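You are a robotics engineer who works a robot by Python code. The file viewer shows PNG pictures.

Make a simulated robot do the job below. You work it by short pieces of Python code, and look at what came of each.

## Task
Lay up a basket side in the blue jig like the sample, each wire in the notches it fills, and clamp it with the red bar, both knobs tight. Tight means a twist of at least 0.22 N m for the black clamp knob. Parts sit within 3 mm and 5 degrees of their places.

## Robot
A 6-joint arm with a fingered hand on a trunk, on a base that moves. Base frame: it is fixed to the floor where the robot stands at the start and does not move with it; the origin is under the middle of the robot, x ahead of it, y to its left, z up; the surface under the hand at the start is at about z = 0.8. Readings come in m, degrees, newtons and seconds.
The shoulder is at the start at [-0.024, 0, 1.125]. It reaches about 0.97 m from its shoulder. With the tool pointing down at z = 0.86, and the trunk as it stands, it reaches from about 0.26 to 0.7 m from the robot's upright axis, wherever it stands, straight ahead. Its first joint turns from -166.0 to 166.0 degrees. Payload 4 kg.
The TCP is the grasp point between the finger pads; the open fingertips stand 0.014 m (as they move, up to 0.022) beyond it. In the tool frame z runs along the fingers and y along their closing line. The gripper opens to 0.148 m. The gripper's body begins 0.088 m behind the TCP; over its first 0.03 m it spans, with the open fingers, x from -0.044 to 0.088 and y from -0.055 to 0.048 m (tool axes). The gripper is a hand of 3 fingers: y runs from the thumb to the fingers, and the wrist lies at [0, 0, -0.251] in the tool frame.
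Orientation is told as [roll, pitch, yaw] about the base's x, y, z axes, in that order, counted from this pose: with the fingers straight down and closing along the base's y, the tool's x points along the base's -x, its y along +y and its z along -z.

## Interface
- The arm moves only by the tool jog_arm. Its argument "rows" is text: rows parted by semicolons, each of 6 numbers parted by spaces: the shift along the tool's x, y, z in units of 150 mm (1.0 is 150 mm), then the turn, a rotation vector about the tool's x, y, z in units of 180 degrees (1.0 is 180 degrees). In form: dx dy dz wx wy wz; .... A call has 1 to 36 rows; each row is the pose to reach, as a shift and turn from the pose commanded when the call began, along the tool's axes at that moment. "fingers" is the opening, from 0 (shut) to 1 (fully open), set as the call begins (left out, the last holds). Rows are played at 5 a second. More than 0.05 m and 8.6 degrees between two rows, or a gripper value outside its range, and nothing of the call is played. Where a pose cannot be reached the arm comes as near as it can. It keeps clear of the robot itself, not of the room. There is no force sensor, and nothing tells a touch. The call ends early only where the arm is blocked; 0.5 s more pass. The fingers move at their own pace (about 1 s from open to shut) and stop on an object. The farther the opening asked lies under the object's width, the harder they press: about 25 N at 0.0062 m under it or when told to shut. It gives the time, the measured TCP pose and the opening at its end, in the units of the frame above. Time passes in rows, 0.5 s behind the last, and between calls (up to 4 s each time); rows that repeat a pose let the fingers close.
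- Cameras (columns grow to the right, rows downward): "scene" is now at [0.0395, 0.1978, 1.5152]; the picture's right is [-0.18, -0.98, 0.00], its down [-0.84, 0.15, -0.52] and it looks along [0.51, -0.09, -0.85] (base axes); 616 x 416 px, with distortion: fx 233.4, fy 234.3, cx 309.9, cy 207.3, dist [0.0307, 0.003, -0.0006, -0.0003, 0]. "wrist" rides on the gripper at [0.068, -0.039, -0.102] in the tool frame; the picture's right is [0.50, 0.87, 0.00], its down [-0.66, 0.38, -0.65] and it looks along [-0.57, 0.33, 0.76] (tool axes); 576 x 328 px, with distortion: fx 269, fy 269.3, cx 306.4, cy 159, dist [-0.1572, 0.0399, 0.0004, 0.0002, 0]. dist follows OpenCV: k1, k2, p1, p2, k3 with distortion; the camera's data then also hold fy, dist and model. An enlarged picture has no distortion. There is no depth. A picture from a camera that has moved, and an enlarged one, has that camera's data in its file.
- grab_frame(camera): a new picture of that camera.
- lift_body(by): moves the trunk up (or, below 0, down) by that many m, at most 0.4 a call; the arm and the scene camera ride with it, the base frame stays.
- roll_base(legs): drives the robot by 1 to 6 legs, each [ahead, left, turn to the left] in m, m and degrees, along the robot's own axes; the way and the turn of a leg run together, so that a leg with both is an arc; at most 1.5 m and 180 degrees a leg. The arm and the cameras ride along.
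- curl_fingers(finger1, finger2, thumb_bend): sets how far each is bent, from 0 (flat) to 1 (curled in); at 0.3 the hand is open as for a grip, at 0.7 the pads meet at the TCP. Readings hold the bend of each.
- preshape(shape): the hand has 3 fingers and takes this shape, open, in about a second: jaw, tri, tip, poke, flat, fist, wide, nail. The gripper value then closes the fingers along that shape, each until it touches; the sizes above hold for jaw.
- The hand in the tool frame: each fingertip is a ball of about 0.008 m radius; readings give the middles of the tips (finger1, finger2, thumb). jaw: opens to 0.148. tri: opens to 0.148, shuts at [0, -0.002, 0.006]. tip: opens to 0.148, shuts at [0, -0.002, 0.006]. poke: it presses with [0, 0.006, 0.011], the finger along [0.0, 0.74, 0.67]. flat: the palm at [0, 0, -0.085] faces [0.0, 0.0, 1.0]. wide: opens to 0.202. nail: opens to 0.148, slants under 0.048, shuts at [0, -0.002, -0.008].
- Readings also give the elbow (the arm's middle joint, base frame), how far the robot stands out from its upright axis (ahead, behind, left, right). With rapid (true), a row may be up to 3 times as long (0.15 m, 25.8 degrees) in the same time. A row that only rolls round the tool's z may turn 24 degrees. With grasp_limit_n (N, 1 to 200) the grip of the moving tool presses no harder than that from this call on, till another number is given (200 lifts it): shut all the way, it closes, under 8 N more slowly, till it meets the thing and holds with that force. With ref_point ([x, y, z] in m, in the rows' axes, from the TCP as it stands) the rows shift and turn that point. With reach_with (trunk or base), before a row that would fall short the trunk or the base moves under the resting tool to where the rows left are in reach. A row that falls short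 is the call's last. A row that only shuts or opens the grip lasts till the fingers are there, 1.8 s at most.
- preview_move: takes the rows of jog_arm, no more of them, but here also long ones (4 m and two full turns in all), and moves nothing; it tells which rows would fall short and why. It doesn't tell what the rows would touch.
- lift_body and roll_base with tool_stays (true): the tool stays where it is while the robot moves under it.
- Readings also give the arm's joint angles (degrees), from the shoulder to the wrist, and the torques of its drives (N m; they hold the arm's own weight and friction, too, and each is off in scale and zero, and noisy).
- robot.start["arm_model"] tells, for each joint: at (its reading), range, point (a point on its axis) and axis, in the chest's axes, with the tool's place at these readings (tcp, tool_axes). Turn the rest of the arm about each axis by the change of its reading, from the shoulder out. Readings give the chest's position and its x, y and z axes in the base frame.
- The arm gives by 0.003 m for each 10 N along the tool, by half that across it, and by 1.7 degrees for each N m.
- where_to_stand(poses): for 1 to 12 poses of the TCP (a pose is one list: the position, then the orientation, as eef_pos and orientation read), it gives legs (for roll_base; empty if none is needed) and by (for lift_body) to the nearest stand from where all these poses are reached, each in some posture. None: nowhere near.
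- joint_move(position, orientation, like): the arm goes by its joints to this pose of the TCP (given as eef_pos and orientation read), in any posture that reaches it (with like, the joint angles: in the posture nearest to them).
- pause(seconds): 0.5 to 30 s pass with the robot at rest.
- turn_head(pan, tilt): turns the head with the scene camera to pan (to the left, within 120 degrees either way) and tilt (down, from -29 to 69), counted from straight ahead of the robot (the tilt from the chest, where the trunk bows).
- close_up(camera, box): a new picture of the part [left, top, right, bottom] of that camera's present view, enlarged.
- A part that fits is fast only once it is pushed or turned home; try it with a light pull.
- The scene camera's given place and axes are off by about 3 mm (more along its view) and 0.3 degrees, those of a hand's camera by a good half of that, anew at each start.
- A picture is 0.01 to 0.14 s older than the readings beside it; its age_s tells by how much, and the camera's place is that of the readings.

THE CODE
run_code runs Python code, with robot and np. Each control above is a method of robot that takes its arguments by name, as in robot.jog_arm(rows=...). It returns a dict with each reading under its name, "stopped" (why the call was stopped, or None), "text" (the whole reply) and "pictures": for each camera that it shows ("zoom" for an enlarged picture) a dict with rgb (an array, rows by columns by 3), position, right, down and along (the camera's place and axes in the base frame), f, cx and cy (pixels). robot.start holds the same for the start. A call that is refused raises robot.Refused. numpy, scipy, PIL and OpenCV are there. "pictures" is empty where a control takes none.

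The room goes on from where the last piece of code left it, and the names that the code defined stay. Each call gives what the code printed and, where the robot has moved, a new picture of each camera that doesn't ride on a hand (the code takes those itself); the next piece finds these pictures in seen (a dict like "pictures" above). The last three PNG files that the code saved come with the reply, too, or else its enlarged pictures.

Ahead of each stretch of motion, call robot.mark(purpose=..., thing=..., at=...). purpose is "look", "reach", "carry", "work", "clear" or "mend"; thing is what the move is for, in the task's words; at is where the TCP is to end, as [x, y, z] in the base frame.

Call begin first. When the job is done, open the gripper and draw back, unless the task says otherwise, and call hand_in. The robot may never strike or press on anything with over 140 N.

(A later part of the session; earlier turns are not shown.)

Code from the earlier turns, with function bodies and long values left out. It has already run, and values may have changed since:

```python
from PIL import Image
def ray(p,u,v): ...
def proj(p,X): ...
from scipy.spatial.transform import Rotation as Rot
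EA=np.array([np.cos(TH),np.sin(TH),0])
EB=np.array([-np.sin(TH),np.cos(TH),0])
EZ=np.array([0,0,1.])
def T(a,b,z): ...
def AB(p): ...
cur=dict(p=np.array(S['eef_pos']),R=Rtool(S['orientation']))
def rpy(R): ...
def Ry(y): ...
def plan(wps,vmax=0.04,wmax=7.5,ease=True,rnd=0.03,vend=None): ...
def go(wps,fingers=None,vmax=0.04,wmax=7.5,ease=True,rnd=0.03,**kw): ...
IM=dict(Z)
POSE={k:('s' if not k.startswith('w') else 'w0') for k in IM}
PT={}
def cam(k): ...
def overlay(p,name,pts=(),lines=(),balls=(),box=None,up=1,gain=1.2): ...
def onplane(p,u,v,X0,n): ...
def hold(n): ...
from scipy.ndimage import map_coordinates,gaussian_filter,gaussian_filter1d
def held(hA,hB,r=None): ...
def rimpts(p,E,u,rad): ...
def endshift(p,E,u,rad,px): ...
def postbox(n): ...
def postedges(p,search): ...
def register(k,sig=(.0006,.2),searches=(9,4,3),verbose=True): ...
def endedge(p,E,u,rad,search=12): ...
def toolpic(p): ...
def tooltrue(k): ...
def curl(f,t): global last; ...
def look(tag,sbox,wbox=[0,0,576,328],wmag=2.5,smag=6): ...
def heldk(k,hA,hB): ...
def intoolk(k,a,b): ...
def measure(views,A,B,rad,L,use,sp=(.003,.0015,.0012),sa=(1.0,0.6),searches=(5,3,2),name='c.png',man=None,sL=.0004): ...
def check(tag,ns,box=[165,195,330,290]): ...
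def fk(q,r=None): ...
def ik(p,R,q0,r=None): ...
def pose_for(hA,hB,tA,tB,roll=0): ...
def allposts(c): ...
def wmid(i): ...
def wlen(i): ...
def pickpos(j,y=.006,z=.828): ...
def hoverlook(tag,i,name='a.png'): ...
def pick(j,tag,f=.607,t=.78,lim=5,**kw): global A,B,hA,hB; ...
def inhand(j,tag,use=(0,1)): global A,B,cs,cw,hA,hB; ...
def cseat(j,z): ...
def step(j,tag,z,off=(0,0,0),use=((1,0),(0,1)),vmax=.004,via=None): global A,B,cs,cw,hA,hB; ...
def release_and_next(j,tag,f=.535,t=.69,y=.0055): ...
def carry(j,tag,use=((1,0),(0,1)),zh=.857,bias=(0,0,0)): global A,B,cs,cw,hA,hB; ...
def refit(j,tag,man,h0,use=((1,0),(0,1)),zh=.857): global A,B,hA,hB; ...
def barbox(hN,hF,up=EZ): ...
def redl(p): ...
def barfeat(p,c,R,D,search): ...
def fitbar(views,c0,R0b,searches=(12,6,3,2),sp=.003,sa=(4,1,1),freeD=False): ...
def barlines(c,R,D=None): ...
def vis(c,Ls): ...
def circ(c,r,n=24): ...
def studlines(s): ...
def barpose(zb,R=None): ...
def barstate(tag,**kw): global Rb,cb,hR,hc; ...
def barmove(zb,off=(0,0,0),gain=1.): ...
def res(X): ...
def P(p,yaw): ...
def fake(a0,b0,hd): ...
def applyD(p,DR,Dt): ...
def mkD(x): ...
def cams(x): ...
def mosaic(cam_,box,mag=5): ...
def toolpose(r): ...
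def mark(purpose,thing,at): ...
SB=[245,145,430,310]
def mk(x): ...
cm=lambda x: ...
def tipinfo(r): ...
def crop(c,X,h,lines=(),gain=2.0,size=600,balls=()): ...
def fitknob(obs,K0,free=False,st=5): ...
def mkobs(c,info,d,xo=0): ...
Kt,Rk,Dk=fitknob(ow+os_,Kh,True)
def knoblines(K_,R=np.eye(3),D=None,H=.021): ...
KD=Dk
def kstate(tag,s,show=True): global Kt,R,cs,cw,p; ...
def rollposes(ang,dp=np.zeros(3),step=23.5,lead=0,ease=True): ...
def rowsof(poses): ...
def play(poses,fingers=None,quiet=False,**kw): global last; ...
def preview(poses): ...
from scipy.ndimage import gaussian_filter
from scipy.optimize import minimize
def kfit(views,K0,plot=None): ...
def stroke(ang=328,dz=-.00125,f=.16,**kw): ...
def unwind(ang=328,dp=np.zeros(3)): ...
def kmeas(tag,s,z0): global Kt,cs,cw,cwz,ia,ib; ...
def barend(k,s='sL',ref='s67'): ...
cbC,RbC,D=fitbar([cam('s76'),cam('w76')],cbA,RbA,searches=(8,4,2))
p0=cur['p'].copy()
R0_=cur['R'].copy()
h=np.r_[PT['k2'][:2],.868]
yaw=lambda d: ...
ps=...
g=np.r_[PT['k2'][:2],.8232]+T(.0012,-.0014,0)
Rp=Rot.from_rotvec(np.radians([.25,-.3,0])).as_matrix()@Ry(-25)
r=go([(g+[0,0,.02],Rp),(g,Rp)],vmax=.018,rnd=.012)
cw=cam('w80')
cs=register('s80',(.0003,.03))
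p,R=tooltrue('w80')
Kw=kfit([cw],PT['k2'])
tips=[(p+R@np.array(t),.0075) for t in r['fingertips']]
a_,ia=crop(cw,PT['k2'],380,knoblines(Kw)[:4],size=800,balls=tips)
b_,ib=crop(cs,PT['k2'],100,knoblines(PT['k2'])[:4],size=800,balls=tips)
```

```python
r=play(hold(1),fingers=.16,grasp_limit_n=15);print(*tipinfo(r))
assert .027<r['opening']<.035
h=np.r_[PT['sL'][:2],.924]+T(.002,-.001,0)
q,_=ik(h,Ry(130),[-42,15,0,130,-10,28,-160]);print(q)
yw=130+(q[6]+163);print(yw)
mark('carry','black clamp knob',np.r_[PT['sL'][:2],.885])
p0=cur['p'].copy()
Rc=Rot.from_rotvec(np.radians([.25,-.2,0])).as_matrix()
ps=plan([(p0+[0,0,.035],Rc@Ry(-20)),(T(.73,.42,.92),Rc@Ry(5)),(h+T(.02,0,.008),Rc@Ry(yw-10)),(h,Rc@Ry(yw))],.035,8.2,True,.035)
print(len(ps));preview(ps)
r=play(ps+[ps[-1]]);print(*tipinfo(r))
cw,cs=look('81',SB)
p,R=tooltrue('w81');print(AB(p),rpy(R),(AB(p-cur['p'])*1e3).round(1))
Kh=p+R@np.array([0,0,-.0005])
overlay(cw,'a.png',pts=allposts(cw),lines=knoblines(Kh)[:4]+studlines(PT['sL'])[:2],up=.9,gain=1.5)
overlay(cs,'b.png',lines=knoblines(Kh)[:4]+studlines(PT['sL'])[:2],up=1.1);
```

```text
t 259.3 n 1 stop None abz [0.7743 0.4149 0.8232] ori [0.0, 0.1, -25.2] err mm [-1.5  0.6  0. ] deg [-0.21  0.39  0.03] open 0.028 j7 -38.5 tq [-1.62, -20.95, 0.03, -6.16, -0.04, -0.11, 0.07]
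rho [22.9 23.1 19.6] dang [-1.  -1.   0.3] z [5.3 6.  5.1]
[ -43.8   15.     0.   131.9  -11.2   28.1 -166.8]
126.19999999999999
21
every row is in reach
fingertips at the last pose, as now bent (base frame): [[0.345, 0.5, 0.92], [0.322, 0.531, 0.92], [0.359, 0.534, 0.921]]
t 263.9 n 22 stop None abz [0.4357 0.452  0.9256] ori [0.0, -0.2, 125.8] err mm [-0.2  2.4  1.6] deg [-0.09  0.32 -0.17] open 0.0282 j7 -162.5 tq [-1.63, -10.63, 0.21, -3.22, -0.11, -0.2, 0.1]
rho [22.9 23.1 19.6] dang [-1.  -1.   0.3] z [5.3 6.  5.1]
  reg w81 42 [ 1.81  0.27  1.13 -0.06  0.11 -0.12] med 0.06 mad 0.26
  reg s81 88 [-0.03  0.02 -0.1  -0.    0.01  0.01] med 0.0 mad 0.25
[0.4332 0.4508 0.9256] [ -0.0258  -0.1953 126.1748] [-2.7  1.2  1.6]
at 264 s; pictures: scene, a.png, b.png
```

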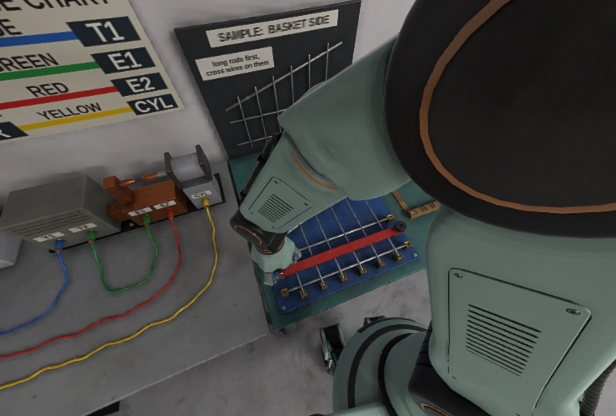

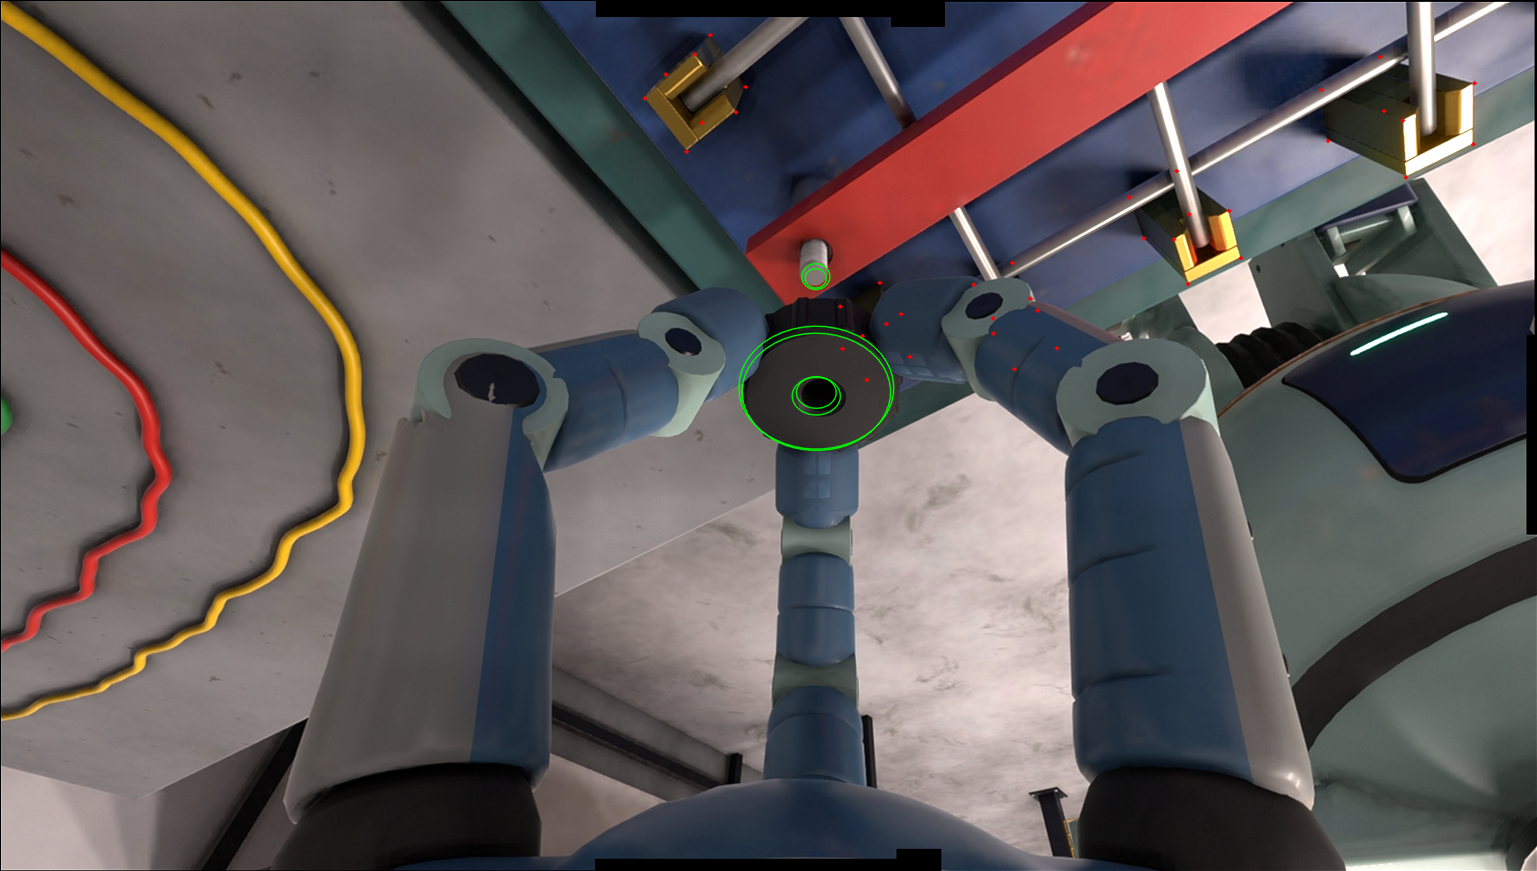

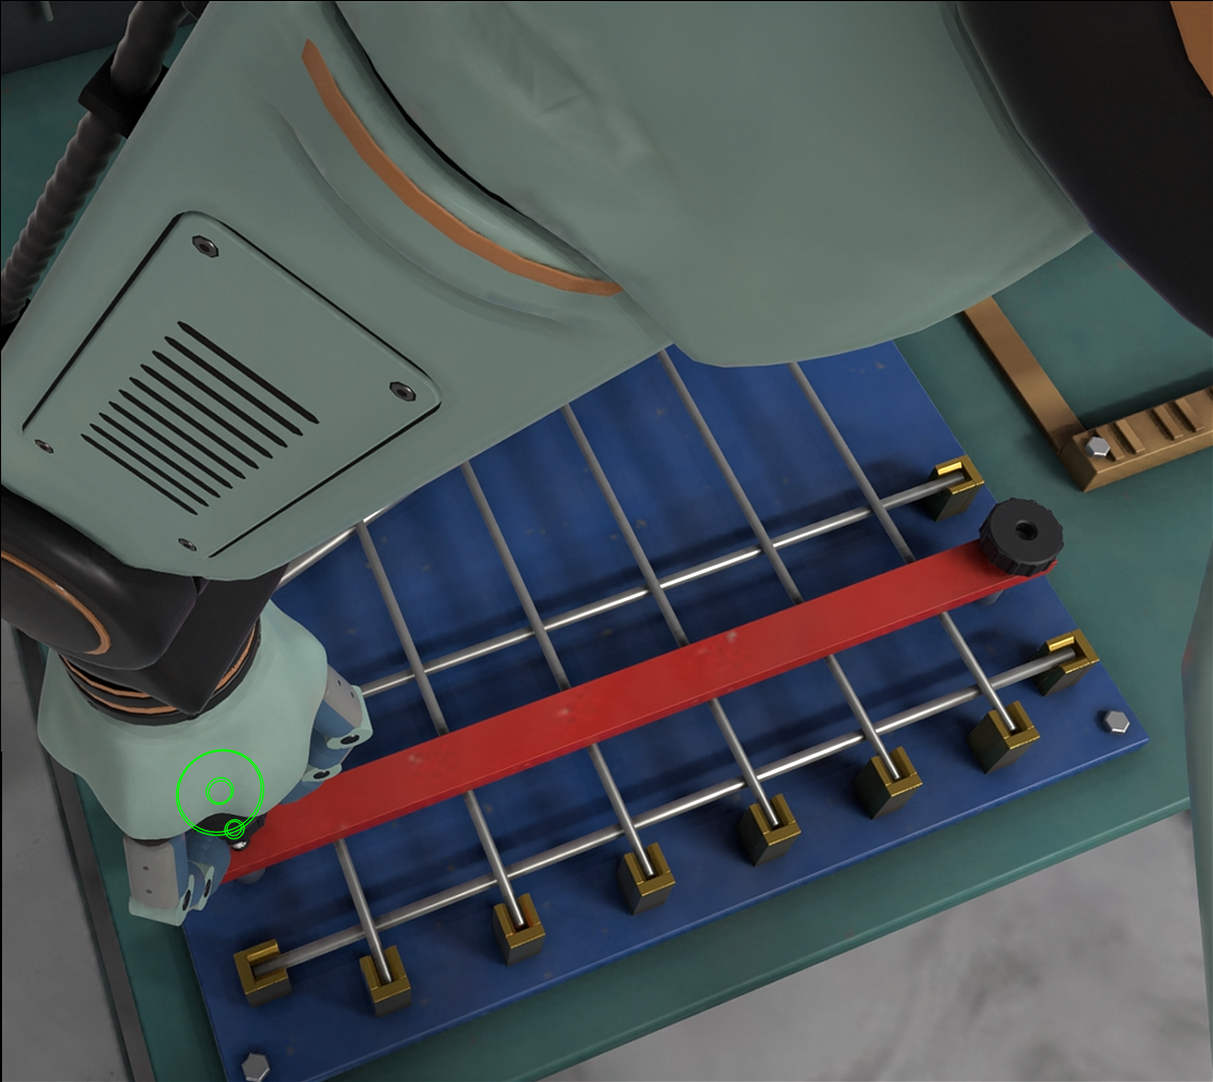

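```python
IM['w81z']=mosaic('wrist',[250,60,370,190],6);POSE['w81z']='w81';cwz=cam('w81z')
def kfit5(c,K0,dims=5):
    g=gaussian_filter(np.log(np.asarray(c['rgb'],float).mean(2)+10),1.2);gy,gx=np.gradient(g)
    t=np.linspace(0,2*np.pi,120,endpoint=False);U=np.c_[np.cos(t),np.sin(t),0*t]
    def un(x): return K0+T(*x[:3])*1e-3,Rot.from_rotvec(np.radians(x[3])*EA+np.radians(x[4])*EB).as_matrix()
    def score(x):
        K_,R_=un(x);s=0
        for k in ['bore','ch','top','rim']:
            uv=proj(c,K_+(U*KD[k][0]+[0,0,KD[k][1]])@R_.T);tg=np.roll(uv,-1,0)-np.roll(uv,1,0);tg/=np.linalg.norm(tg,axis=1)[:,None]
            v=map_coordinates(gx,uv.T[::-1],order=1)*tg[:,1]-map_coordinates(gy,uv.T[::-1],order=1)*tg[:,0]
            s+=np.minimum(np.abs(v),.08).mean()
        return s
    best=None;rng=np.random.default_rng(0)
    for i in range(25):
        x0=rng.normal(size=5)*[.7,.7,1,1,1]
        o=minimize(lambda x:-score(x),x0,method='Nelder-Mead',options=dict(initial_simplex=x0+np.r_[np.zeros((1,5)),np.eye(5)*.4],xatol=.02,fatol=1e-5))
        if best is None or o.fun<best.fun: best=o
    K_,R_=un(best.x);print('knob',AB(K_),'tilt',np.degrees(AB(R_[:,2])[:2]).round(2),'score',-best.fun);return K_,R_
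print('check on right knob:');kfit5(cam('w67z'),T(.4324,.0713,.931))
Kt,Rk=kfit5(cwz,Kh)
print('in tool',(R.T@(Kt-p)*1e3).round(2))
a_,ia=crop(cwz,Kh-[0,0,.014],290,knoblines(Kt,Rk)[:5]+studlines(PT['sL'])[:2],size=1100,gain=2.2)
Image.fromarray(a_).save('a.png');print(ia)
```

```text
check on right knob:
knob [0.4322 0.071  0.9313] tilt [-0.15  0.71] score 0.22409281507704112
knob [0.4332 0.4494 0.928 ] tilt [-0.79 -0.53] score 0.23271014961507588
in tool [ 1.21  0.65 -2.33]
(65, 147, 1.896551724137931)
at 264 s; pictures: a.png
```

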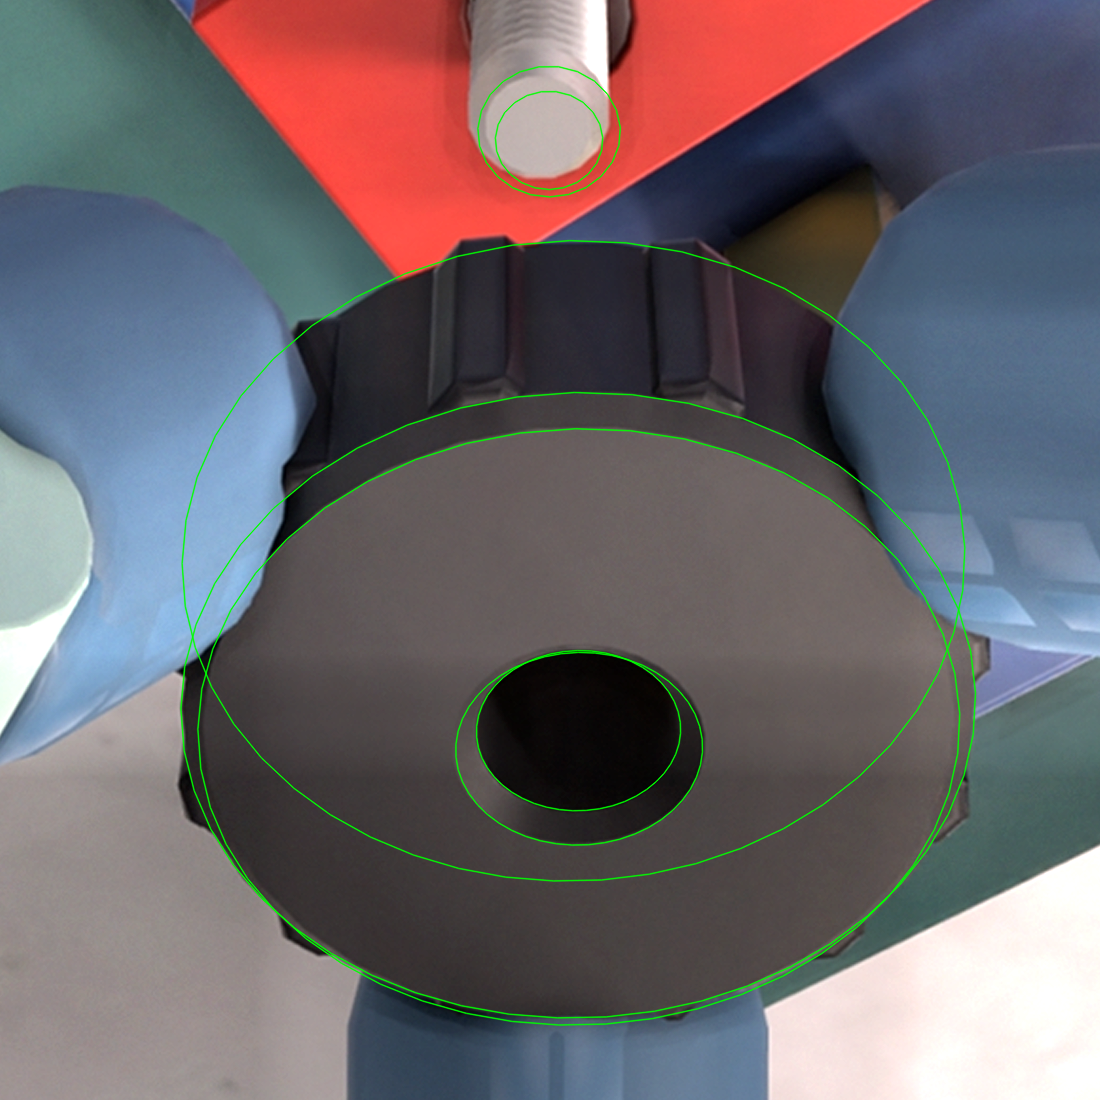

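```python
St=onplane(cwz,65+538/1.8966,147+128/1.8966,PT['sL'],EZ);print(AB(St),AB(PT['sL']))
o_,d_=ray(cwz,*proj(cwz,Kt)[0]);Kt=Kt+d_*(.0005/-d_[2])
kin=R.T@(Kt-p);kR=R.T@Rk;print(kin)
off=AB(Kt-Rk[:,2]*.022-St);print(off*1e3)
dreg=St-PT['sL']
tgt=cur['p']+T(-off[0]-.0005,-off[1],-(off[2]-.004))
Rr=cur['R']
r=go([(tgt+[0,0,.012],Rr),(tgt,Rr)],vmax=.014,rnd=.01)
kstate('82',PT['sL']);print('dreg',AB(dreg)*1e3)
overlay(cw,'b.png',pts=allposts(cw),lines=vis(cw,barlines(cbC,RbC)),up=.9,gain=1.5);
```

```text
[0.4348 0.4507 0.8731] [0.4339 0.4506 0.8731]
[ 0.0009  0.0009 -0.0018]
[-1.7178 -0.8414 32.3417]
t 265.1 n 5 stop None abz [0.4379 0.4521 0.8993] ori [0.0, -0.2, 125.7] err mm [0.8 1.7 3.6] deg [-0.09  0.32 -0.27] open 0.0282 j7 -161.1 tq [-1.95, -10.86, 0.03, -2.65, -0.12, -0.2, 0.15]
  reg w82 41 [ 0.35  1.96  1.01 -0.08  0.23 -0.03] med 0.14 mad 0.25
  reg s82 74 [-0.03  0.05 -0.06 -0.01  0.    0.  ] med -0.01 mad 0.28
 tool [0.4354 0.451  0.898 ] [  0.1666  -0.1197 126.0856] true-cmd [-1.7  0.6  2.3] 
 hub bottom - stud [ 1.31 -0.6   5.69] rho [22.1 22.  19.6] dang [ 1.7 -0.3  0.3] z [5.2 5.6 5.1]
(59, 173, 1.4516129032258065) (147, 678, 7.258064516129032)
dreg [0.9585 0.0567 0.    ]
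at 265 s; pictures: scene, a.png, b.png
```

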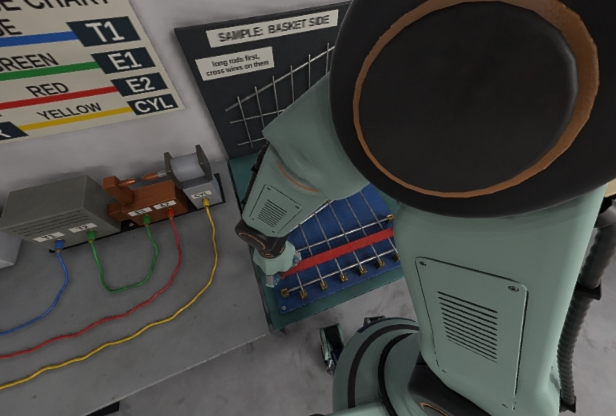

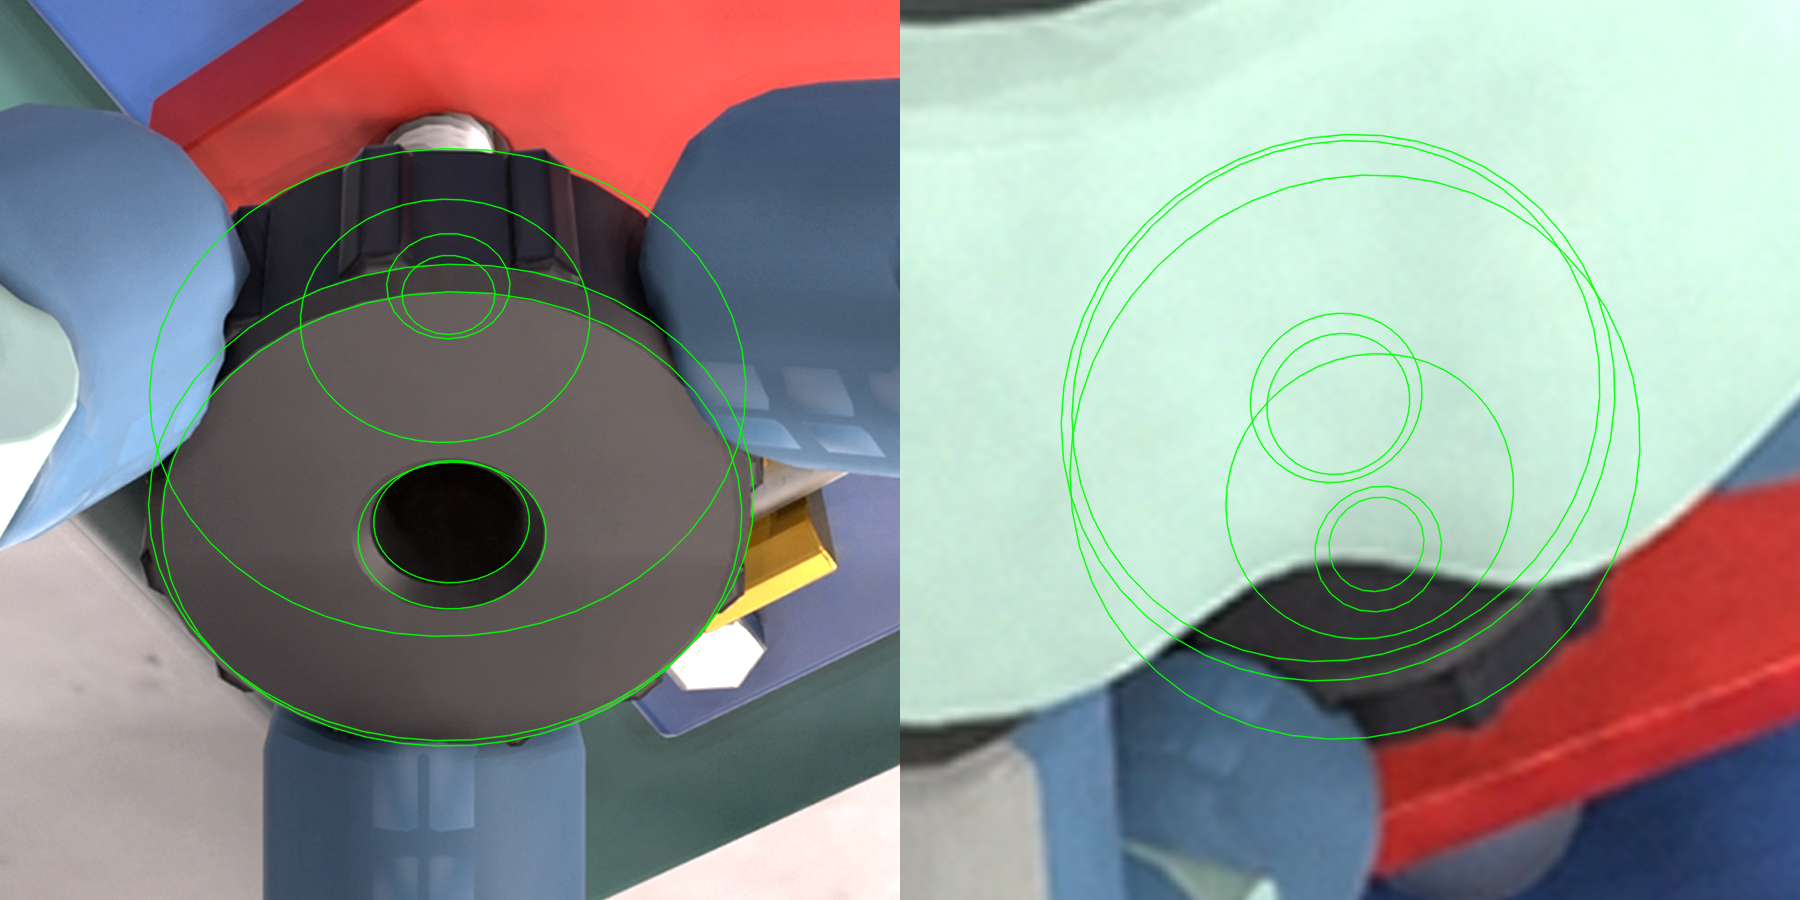

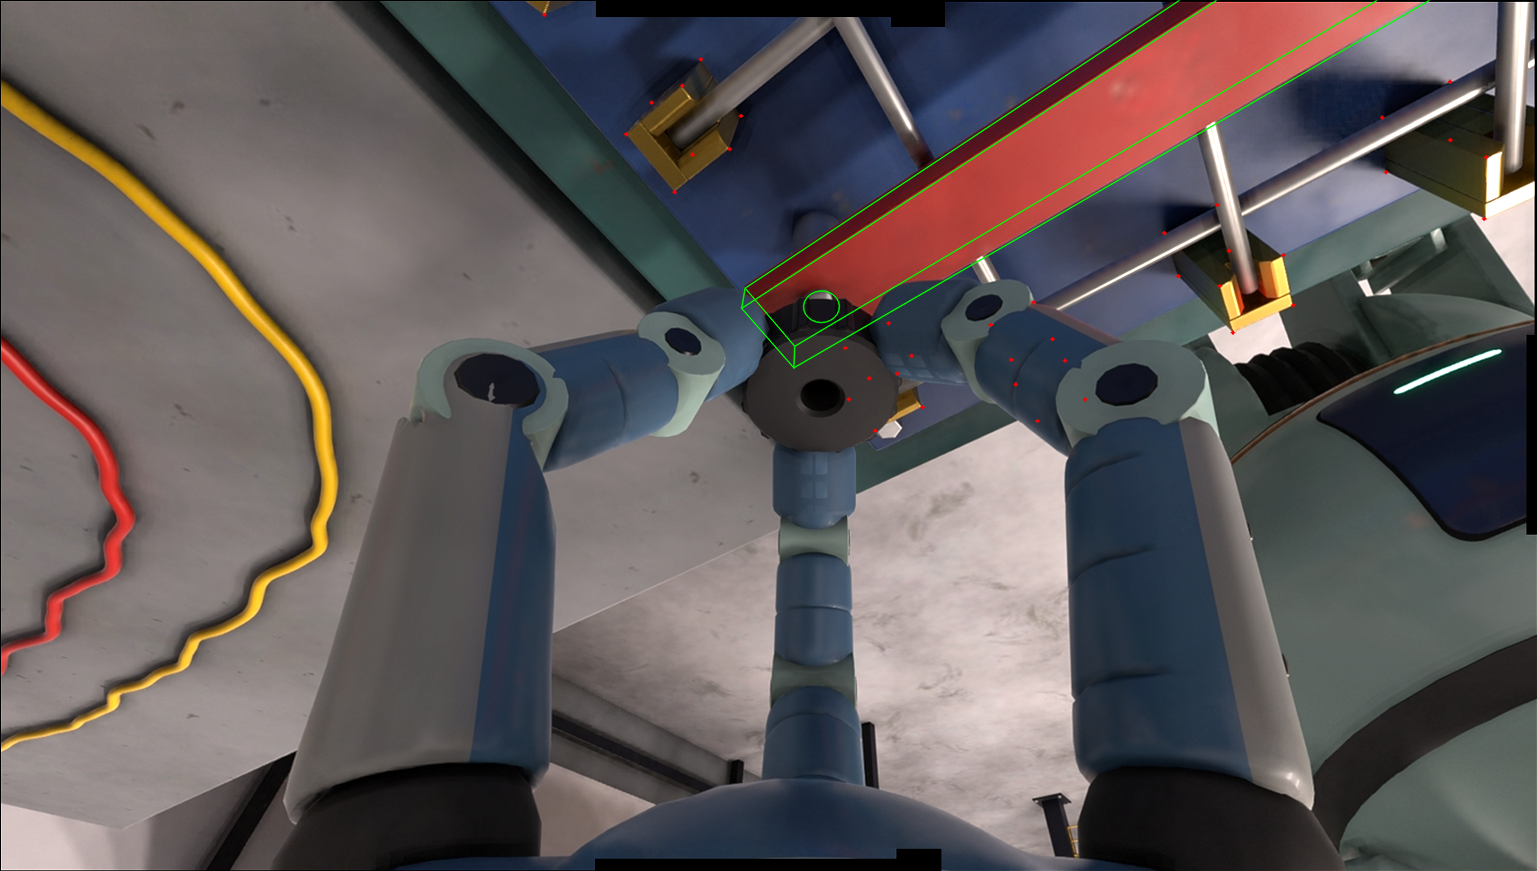

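```python
p0=cur['p'].copy();Rr=cur['R']
r=play([(p0+T(-.0007,.0005,-z),Rr) for z in (.002,.0045,.007,.0095,.012,.014,.015)])
kstate('83',PT['sL'])
Kf,Rf=kfit5(cwz,Kt);print('in tool',(R.T@(Kf-p)*1e3).round(2),kin*1e3)
```

```text
t 266.7 n 7 stop None abz [0.4367 0.4524 0.8839] ori [-0.1, -0.2, 125.7] err mm [0.3 1.4 3.2] deg [-0.03  0.24 -0.27] open 0.0278 j7 -159.5 tq [-1.14, -9.86, 0.08, -1.48, 0.04, -0.01, 0.08]
  reg w83 44 [ 0.98 -0.44 -0.16  0.12  0.04 -0.06] med 0.15 mad 0.33
  reg s83 62 [-0.05  0.01 -0.02 -0.   -0.    0.  ] med -0.03 mad 0.26
 tool [0.4348 0.4516 0.8833] [ -0.1874  -0.0998 126.068 ] true-cmd [-1.6  0.6  2.7] 
 hub bottom - stud [ 0.85 -0.02 -8.97] rho [23.1 22.  20. ] dang [-1.  -0.3  2. ] z [5.3 5.6 5.6]
(59, 174, 1.4516129032258065) (150, 689, 7.258064516129032)
knob [0.435  0.4503 0.8858] tilt [-0.33 -0.06] score 0.23331688246929616
in tool [ 1.19  0.31 -2.44] [ 0.8657  0.8553 -1.827 ]
at 267 s; pictures: scene, a.png
```

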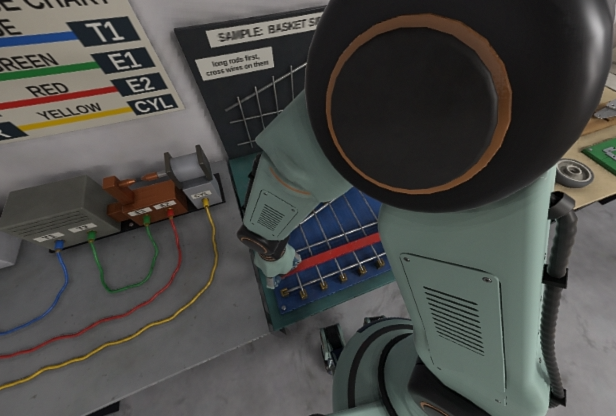

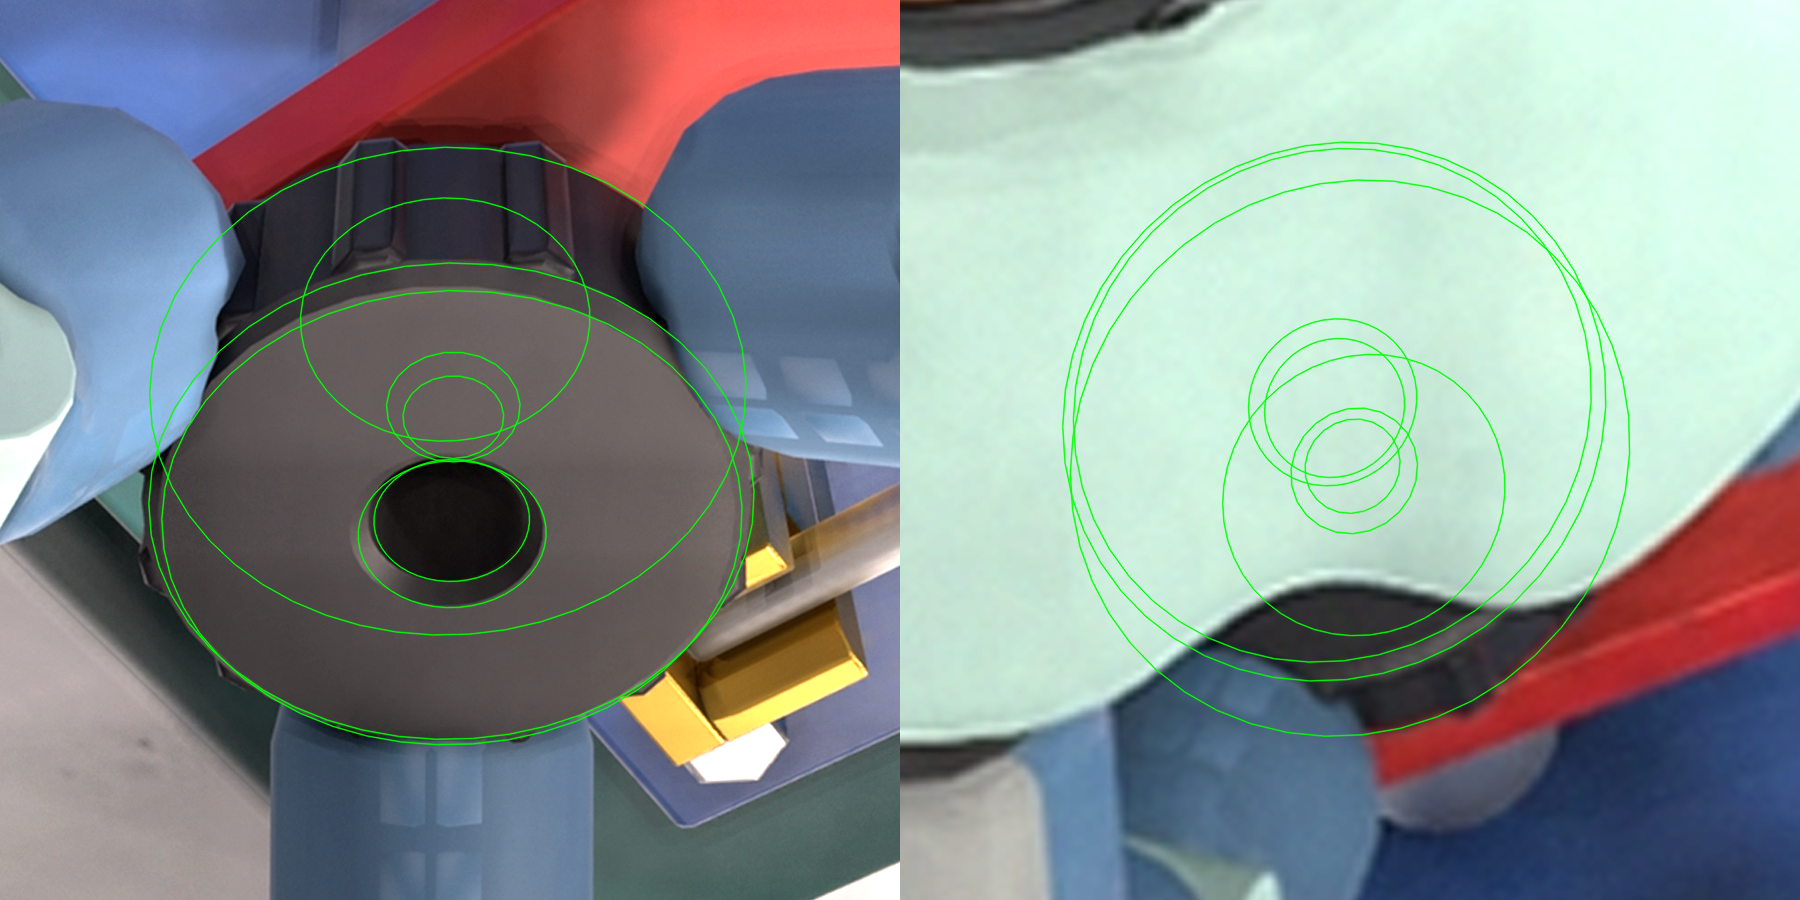

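```python
mark('work','black clamp knob',p)
SLx=T(.4345,.4505,.8731)
r=play(rollposes(326,T(-.0002,-.0007,-.0014),step=21));print(*tipinfo(r))
def kmeasL(tag,z0):
    global cw,cs,cwz,Kt,ia,ib,p,R
    cw,cs=look(tag,SB);IM['w'+tag+'z']=mosaic('wrist',[250,60,370,200],6);POSE['w'+tag+'z']='w'+tag;cwz=cam('w'+tag+'z')
    Kt=kfit([cwz],np.r_[SLx[:2],z0]);p,R=tooltrue('w'+tag);print('  tool - knob',(AB(p-Kt)*1e3).round(1),'tool-stud',(AB(p-SLx)*1e3).round(1),rpy(R))
    a_,ia=crop(cwz,Kt-[0,0,.008],310,knoblines(Kt)[:4]+studlines(SLx)[:1],size=800,gain=2.2);b_,ib=crop(cs,Kt-[0,0,.012],62,knoblines(Kt)[:4],size=800,gain=2.)
    Image.fromarray(np.hstack([a_,b_])).save('a.png');return Kt
kfit([cam('w83z')],np.r_[SLx[:2],.8855])
kmeasL('84',.8845);
```

```text
t 270.6 n 17 stop None abz [0.4366 0.4529 0.8815] ori [0.0, 0.1, 160.0] err mm [0.4 2.6 2.2] deg [-0.28  0.11  0.03] open 0.029 j7 167.2 tq [-1.55, -9.89, 0.09, 0.98, 0.22, 0.39, 0.2]
rho [21.3 20.8 20.7] dang [-1.6 -1.2  1.4] z [5.5 4.5 6.5]
  knob top z (on axis) 0.8850 free [0.4349 0.4504 0.8856] score 0.233
  reg w84 44 [ 0.56  1.93  0.83  0.01  0.19 -0.13] med 0.09 mad 0.46
  reg s84 60 [-0.02 -0.01 -0.03 -0.    0.01  0.01] med 0.01 mad 0.26
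  knob top z (on axis) 0.8833 free [0.4346 0.4506 0.8834] score 0.244
  tool - knob [-0.7  0.2 -2.3] tool-stud [-0.6  0.4  8.1] [ -0.0041   0.1462 160.4353]
at 271 s; pictures: scene, a.png
```

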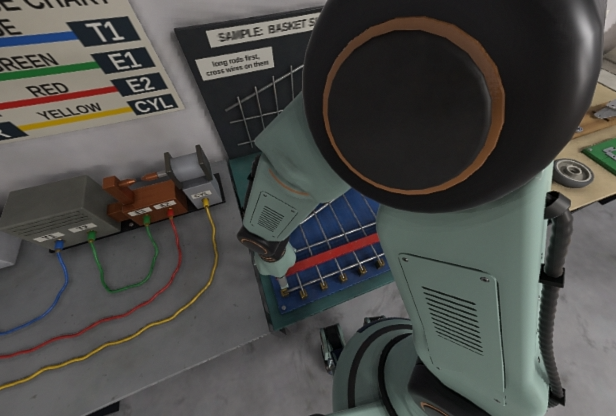

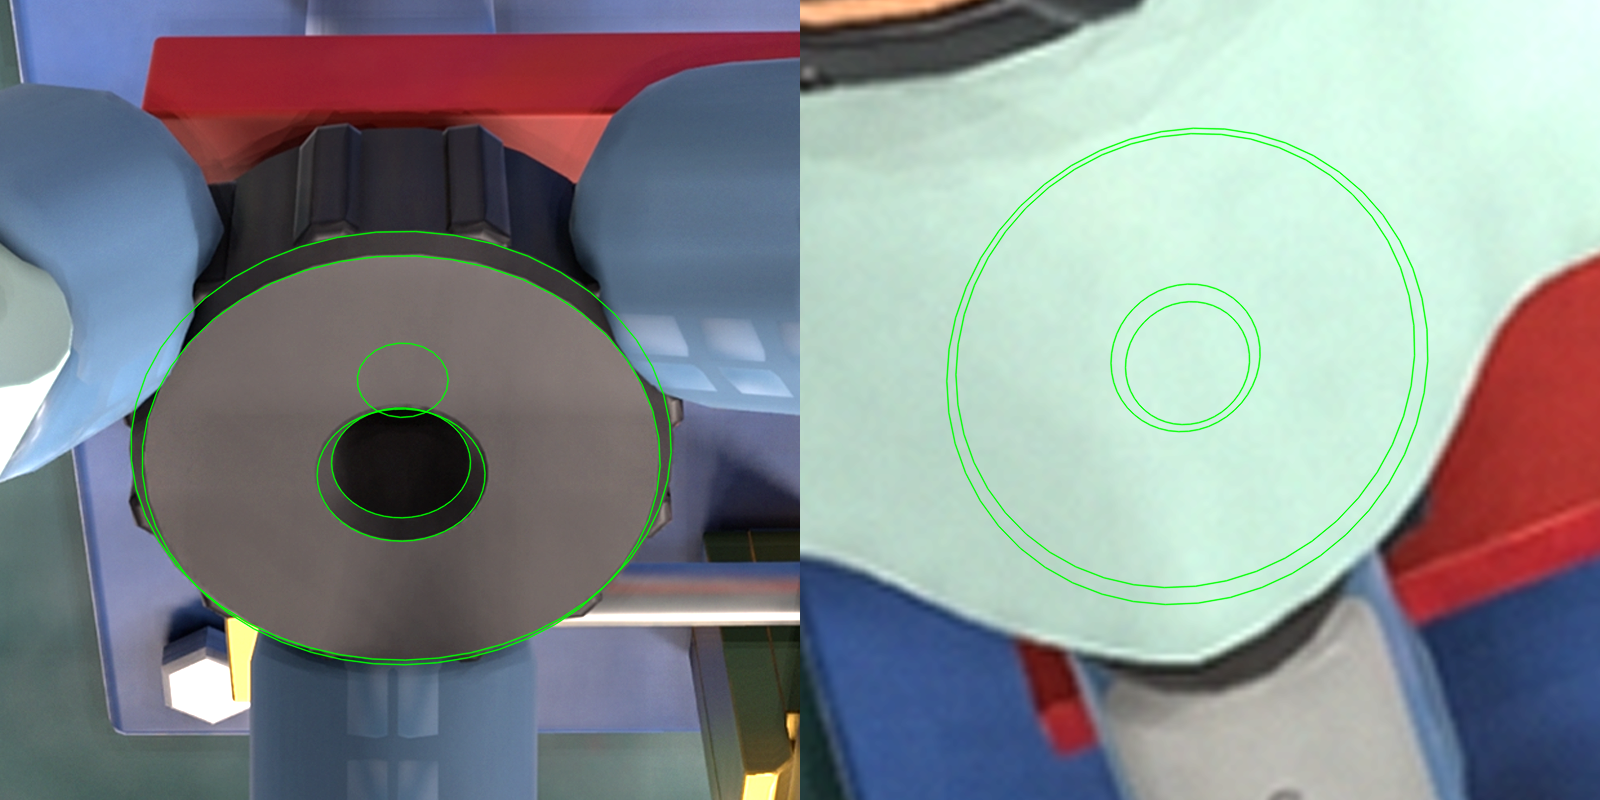

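```python
unwind(326,dp=T(.0004,-.0002,.0008));kmeasL('85',.8835)
r=stroke(326,dz=-.00115)
if r['joint torques'][6]<.25:
    unwind(326);r=stroke(326,dz=-.00115)
kmeasL('86',.8812);
```

```text
t 274.8 n 16 stop None abz [0.436  0.4515 0.881 ] ori [0.0, 0.1, 126.0] err mm [-0.7  1.4  0.9] deg [-0.33  0.14  0.03] open 0.0494 j7 -159.1 tq [-1.12, -10.92, 0.39, -2.4, 0.05, -0.07, 0.14]
  reg w85 41 [ 1.19  0.41 -0.36 -0.32  0.05 -0.07] med 0.21 mad 0.24
  reg s85 61 [-0.02  0.06 -0.05 -0.01  0.    0.  ] med -0.0 mad 0.25
  knob top z (on axis) 0.8833 free [0.4354 0.4502 0.8845] score 0.238
  tool - knob [-1.7  0.5 -3.1] tool-stud [-0.8  0.2  8.3] [  0.0487  -0.263  126.4188]
t 278.9 n 16 stop None abz [0.4361 0.4513 0.8797] ori [0.2, -0.2, 159.5] err mm [-0.5  1.2  0.8] deg [-0.37  0.46 -0.47] open 0.0309 j7 167.1 tq [-2.71, -12.13, 0.16, -1.54, 0.26, -0.06, 0.15]
    rho [22.1 20.5 22.8] dang [-1.9 -1.4 -0.8] z [5.  4.8 4.6]
t 283.3 n 16 stop None abz [0.4362 0.4531 0.8803] ori [0.1, 0.1, 126.1] err mm [-0.4  3.   1.4] deg [-0.39  0.22  0.13] open 0.049 j7 -158.6 tq [-1.63, -11.49, 0.37, -2.07, 0.01, -0.14, 0.19]
t 287.7 n 16 stop None abz [0.4357 0.4513 0.8792] ori [0.1, 0.1, 159.9] err mm [-0.9  1.3  1.4] deg [-0.38  0.14 -0.07] open 0.0315 j7 167.6 tq [-1.82, -12.1, 0.1, -3.36, 0.0, -0.36, 0.09]
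    rho [22.7 22.5 22.7] dang [0.4 0.7 0. ] z [4.8 4.4 5.1]
  reg w86 48 [0.5  0.42 1.27 0.04 0.48 0.  ] med 0.21 mad 0.49
  reg s86 57 [-0.    0.04 -0.03 -0.01  0.01  0.01] med 0.01 mad 0.26
  knob top z (on axis) 0.8810 free [0.4345 0.4509 0.8809] score 0.252
  tool - knob [-1.4 -0.3 -2.9] tool-stud [-1.4  0.1  4.9] [  0.4252   0.333  160.3751]
at 288 s; pictures: scene, a.png
```

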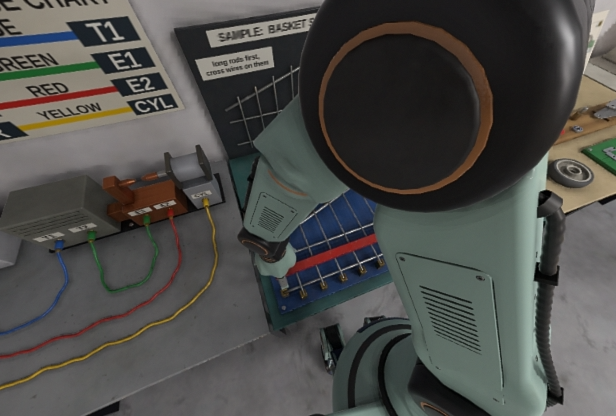

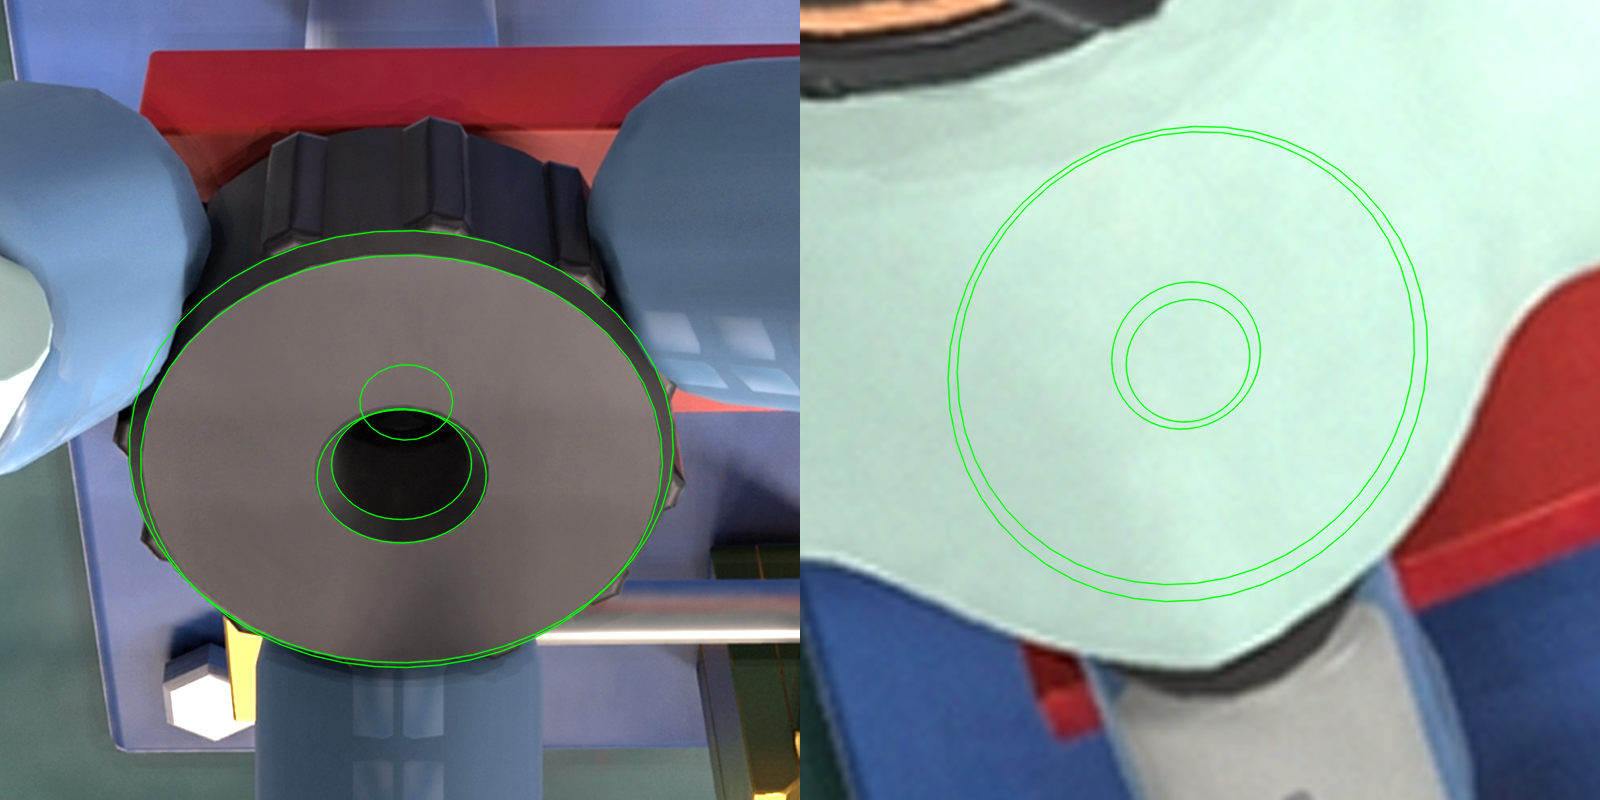

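```python
unwind(326,dp=T(.0008,0,.001))
r=play(rollposes(200,T(0,0,-.0007),lead=1),fingers=.14,grasp_limit_n=20);print(*tipinfo(r))
if r['joint torques'][6]<.22:
    r=play(rollposes(126,T(0,0,-.0004),step=21));print(*tipinfo(r))
kmeasL('87',.8805);
```

```text
t 292.5 n 16 stop None abz [0.4378 0.4517 0.8801] ori [0.2, -0.2, 125.7] err mm [0.4 1.6 1.3] deg [-0.21  0.48 -0.27] open 0.049 j7 -159.8 tq [-1.53, -11.56, -0.17, -2.32, -0.06, -0.18, 0.19]
t 295.8 n 11 stop None abz [0.4357 0.4504 0.8793] ori [-0.2, 0.0, -74.3] err mm [-1.7  0.4  1.2] deg [-0.3   0.39 -0.27] open 0.0289 j7 40.9 tq [-1.78, -12.65, 0.17, -4.83, -0.21, -0.95, 0.06]
rho [21.9 22.2 20.3] dang [-1.1  1.2  0.3] z [4.9 6.2 5. ]
t 297.6 n 7 stop None abz [0.4363 0.4519 0.879 ] ori [0.1, -0.1, 159.8] err mm [-1.1  1.9  1.3] deg [-0.31  0.33 -0.17] open 0.029 j7 167.2 tq [-1.93, -12.04, 0.18, -2.11, -0.12, -0.01, 0.18]
rho [21.9 21.4 20.3] dang [-1.1  0.7  0.3] z [4.9 5.9 5. ]
  reg w87 39 [ 0.23  0.21  2.1  -0.57  0.54  0.29] med 0.02 mad 0.35
  reg s87 62 [-0.04  0.   -0.03 -0.    0.    0.02] med -0.04 mad 0.47
  knob top z (on axis) 0.8780 free [0.436  0.4511 0.88  ] score 0.234
  tool - knob [-1.2  0.4 -3. ] tool-stud [0.3 0.9 3.9] [  0.7502  -0.1794 160.169 ]
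at 298 s; pictures: scene, a.png
```

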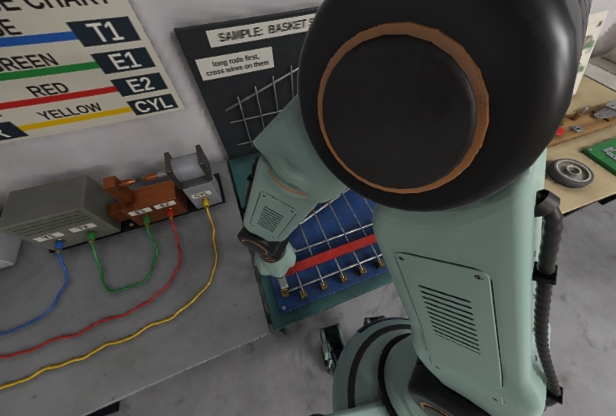

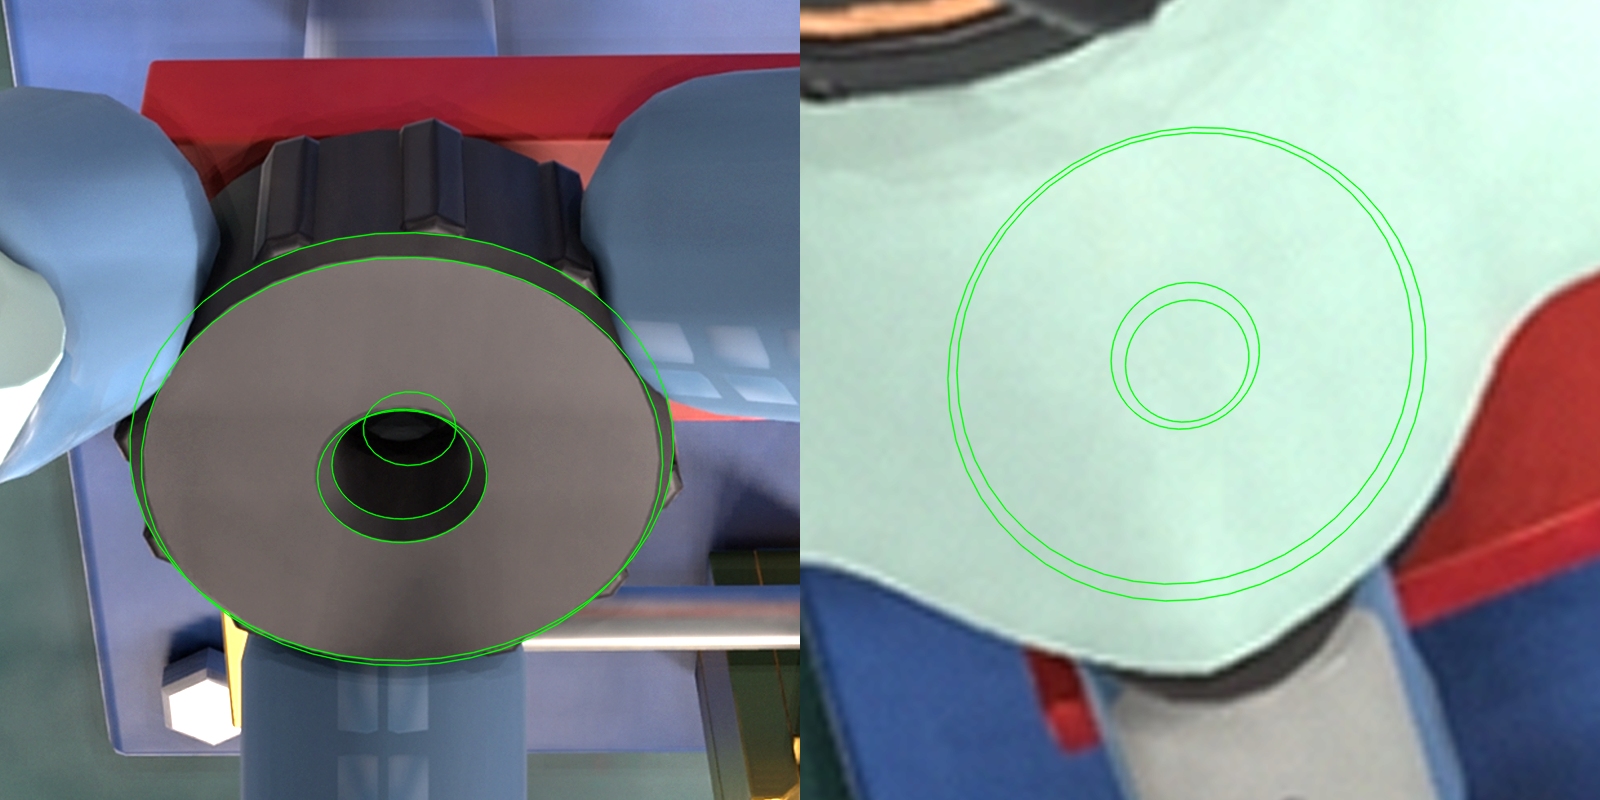

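```python
unwind(310,dp=T(.0002,0,.0003))
r=play(rollposes(150,T(0,0,-.0005),lead=1),fingers=.14,grasp_limit_n=20);print(*tipinfo(r))
while r['joint torques'][6]<.52 and r['joint angles'][6]<135 and not r['stopped']:
    a_=40 if r['joint torques'][6]<.25 else 20
    r=play(rollposes(a_,T(0,0,-.0001),step=20,ease=False));print(*tipinfo(r))
kmeasL('88',.880);
```

```text
t 302.1 n 16 stop None abz [0.4352 0.4515 0.8794] ori [0.2, 0.1, 110.2] err mm [-2.5  1.5  1.4] deg [-0.41  0.35  0.23] open 0.0496 j7 -143.2 tq [-1.22, -11.26, 0.01, -2.08, -0.06, -0.12, 0.1]
t 304.9 n 9 stop None abz [0.436  0.4512 0.8777] ori [-0.2, -0.1, -39.7] err mm [-1.6  1.1  0.2] deg [-0.47  0.25  0.33] open 0.0318 j7 7.0 tq [-1.65, -12.39, -0.14, -3.26, 0.49, -0.58, 0.35]
rho [21.2 20.5 22.1] dang [-5.7 -3.8  0. ] z [5.4 5.7 4.9]
t 305.6 n 1 stop None abz [0.4358 0.451  0.8776] ori [-0.1, 0.0, -59.7] err mm [-1.8  1.   0.2] deg [-0.3   0.29  0.33] open 0.0321 j7 26.5 tq [-2.23, -13.3, -0.3, -4.52, 0.68, -1.03, 0.44]
rho [21.2 21.4 22.1] dang [-5.7 -4.1  0. ] z [5.4 5.  4.9]
t 306.3 n 1 stop None abz [0.4364 0.451  0.8775] ori [-0.2, -0.2, -79.6] err mm [-1.2  1.   0.2] deg [-0.48  0.36  0.43] open 0.0321 j7 46.3 tq [-1.95, -12.95, -0.02, -4.71, 0.77, -0.79, 0.63]
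rho [21.6 21.4 22.1] dang [-8.5 -4.1  0. ] z [5.5 5.  4.9]
  reg w88 89 [-0.52  1.39 -1.56  0.21  0.11 -0.09] med 0.24 mad 0.49
  reg s88 58 [-0.01  0.06 -0.03 -0.01  0.    0.01] med 0.01 mad 0.25
  knob top z (on axis) 0.8799 free [0.4347 0.4511 0.8803] score 0.216
  tool - knob [ 1.  -0.8 -1.7] tool-stud [ 1.2 -0.3  5.4] [ -0.3579   0.0306 -79.1128]
at 306 s; pictures: scene, a.png
```

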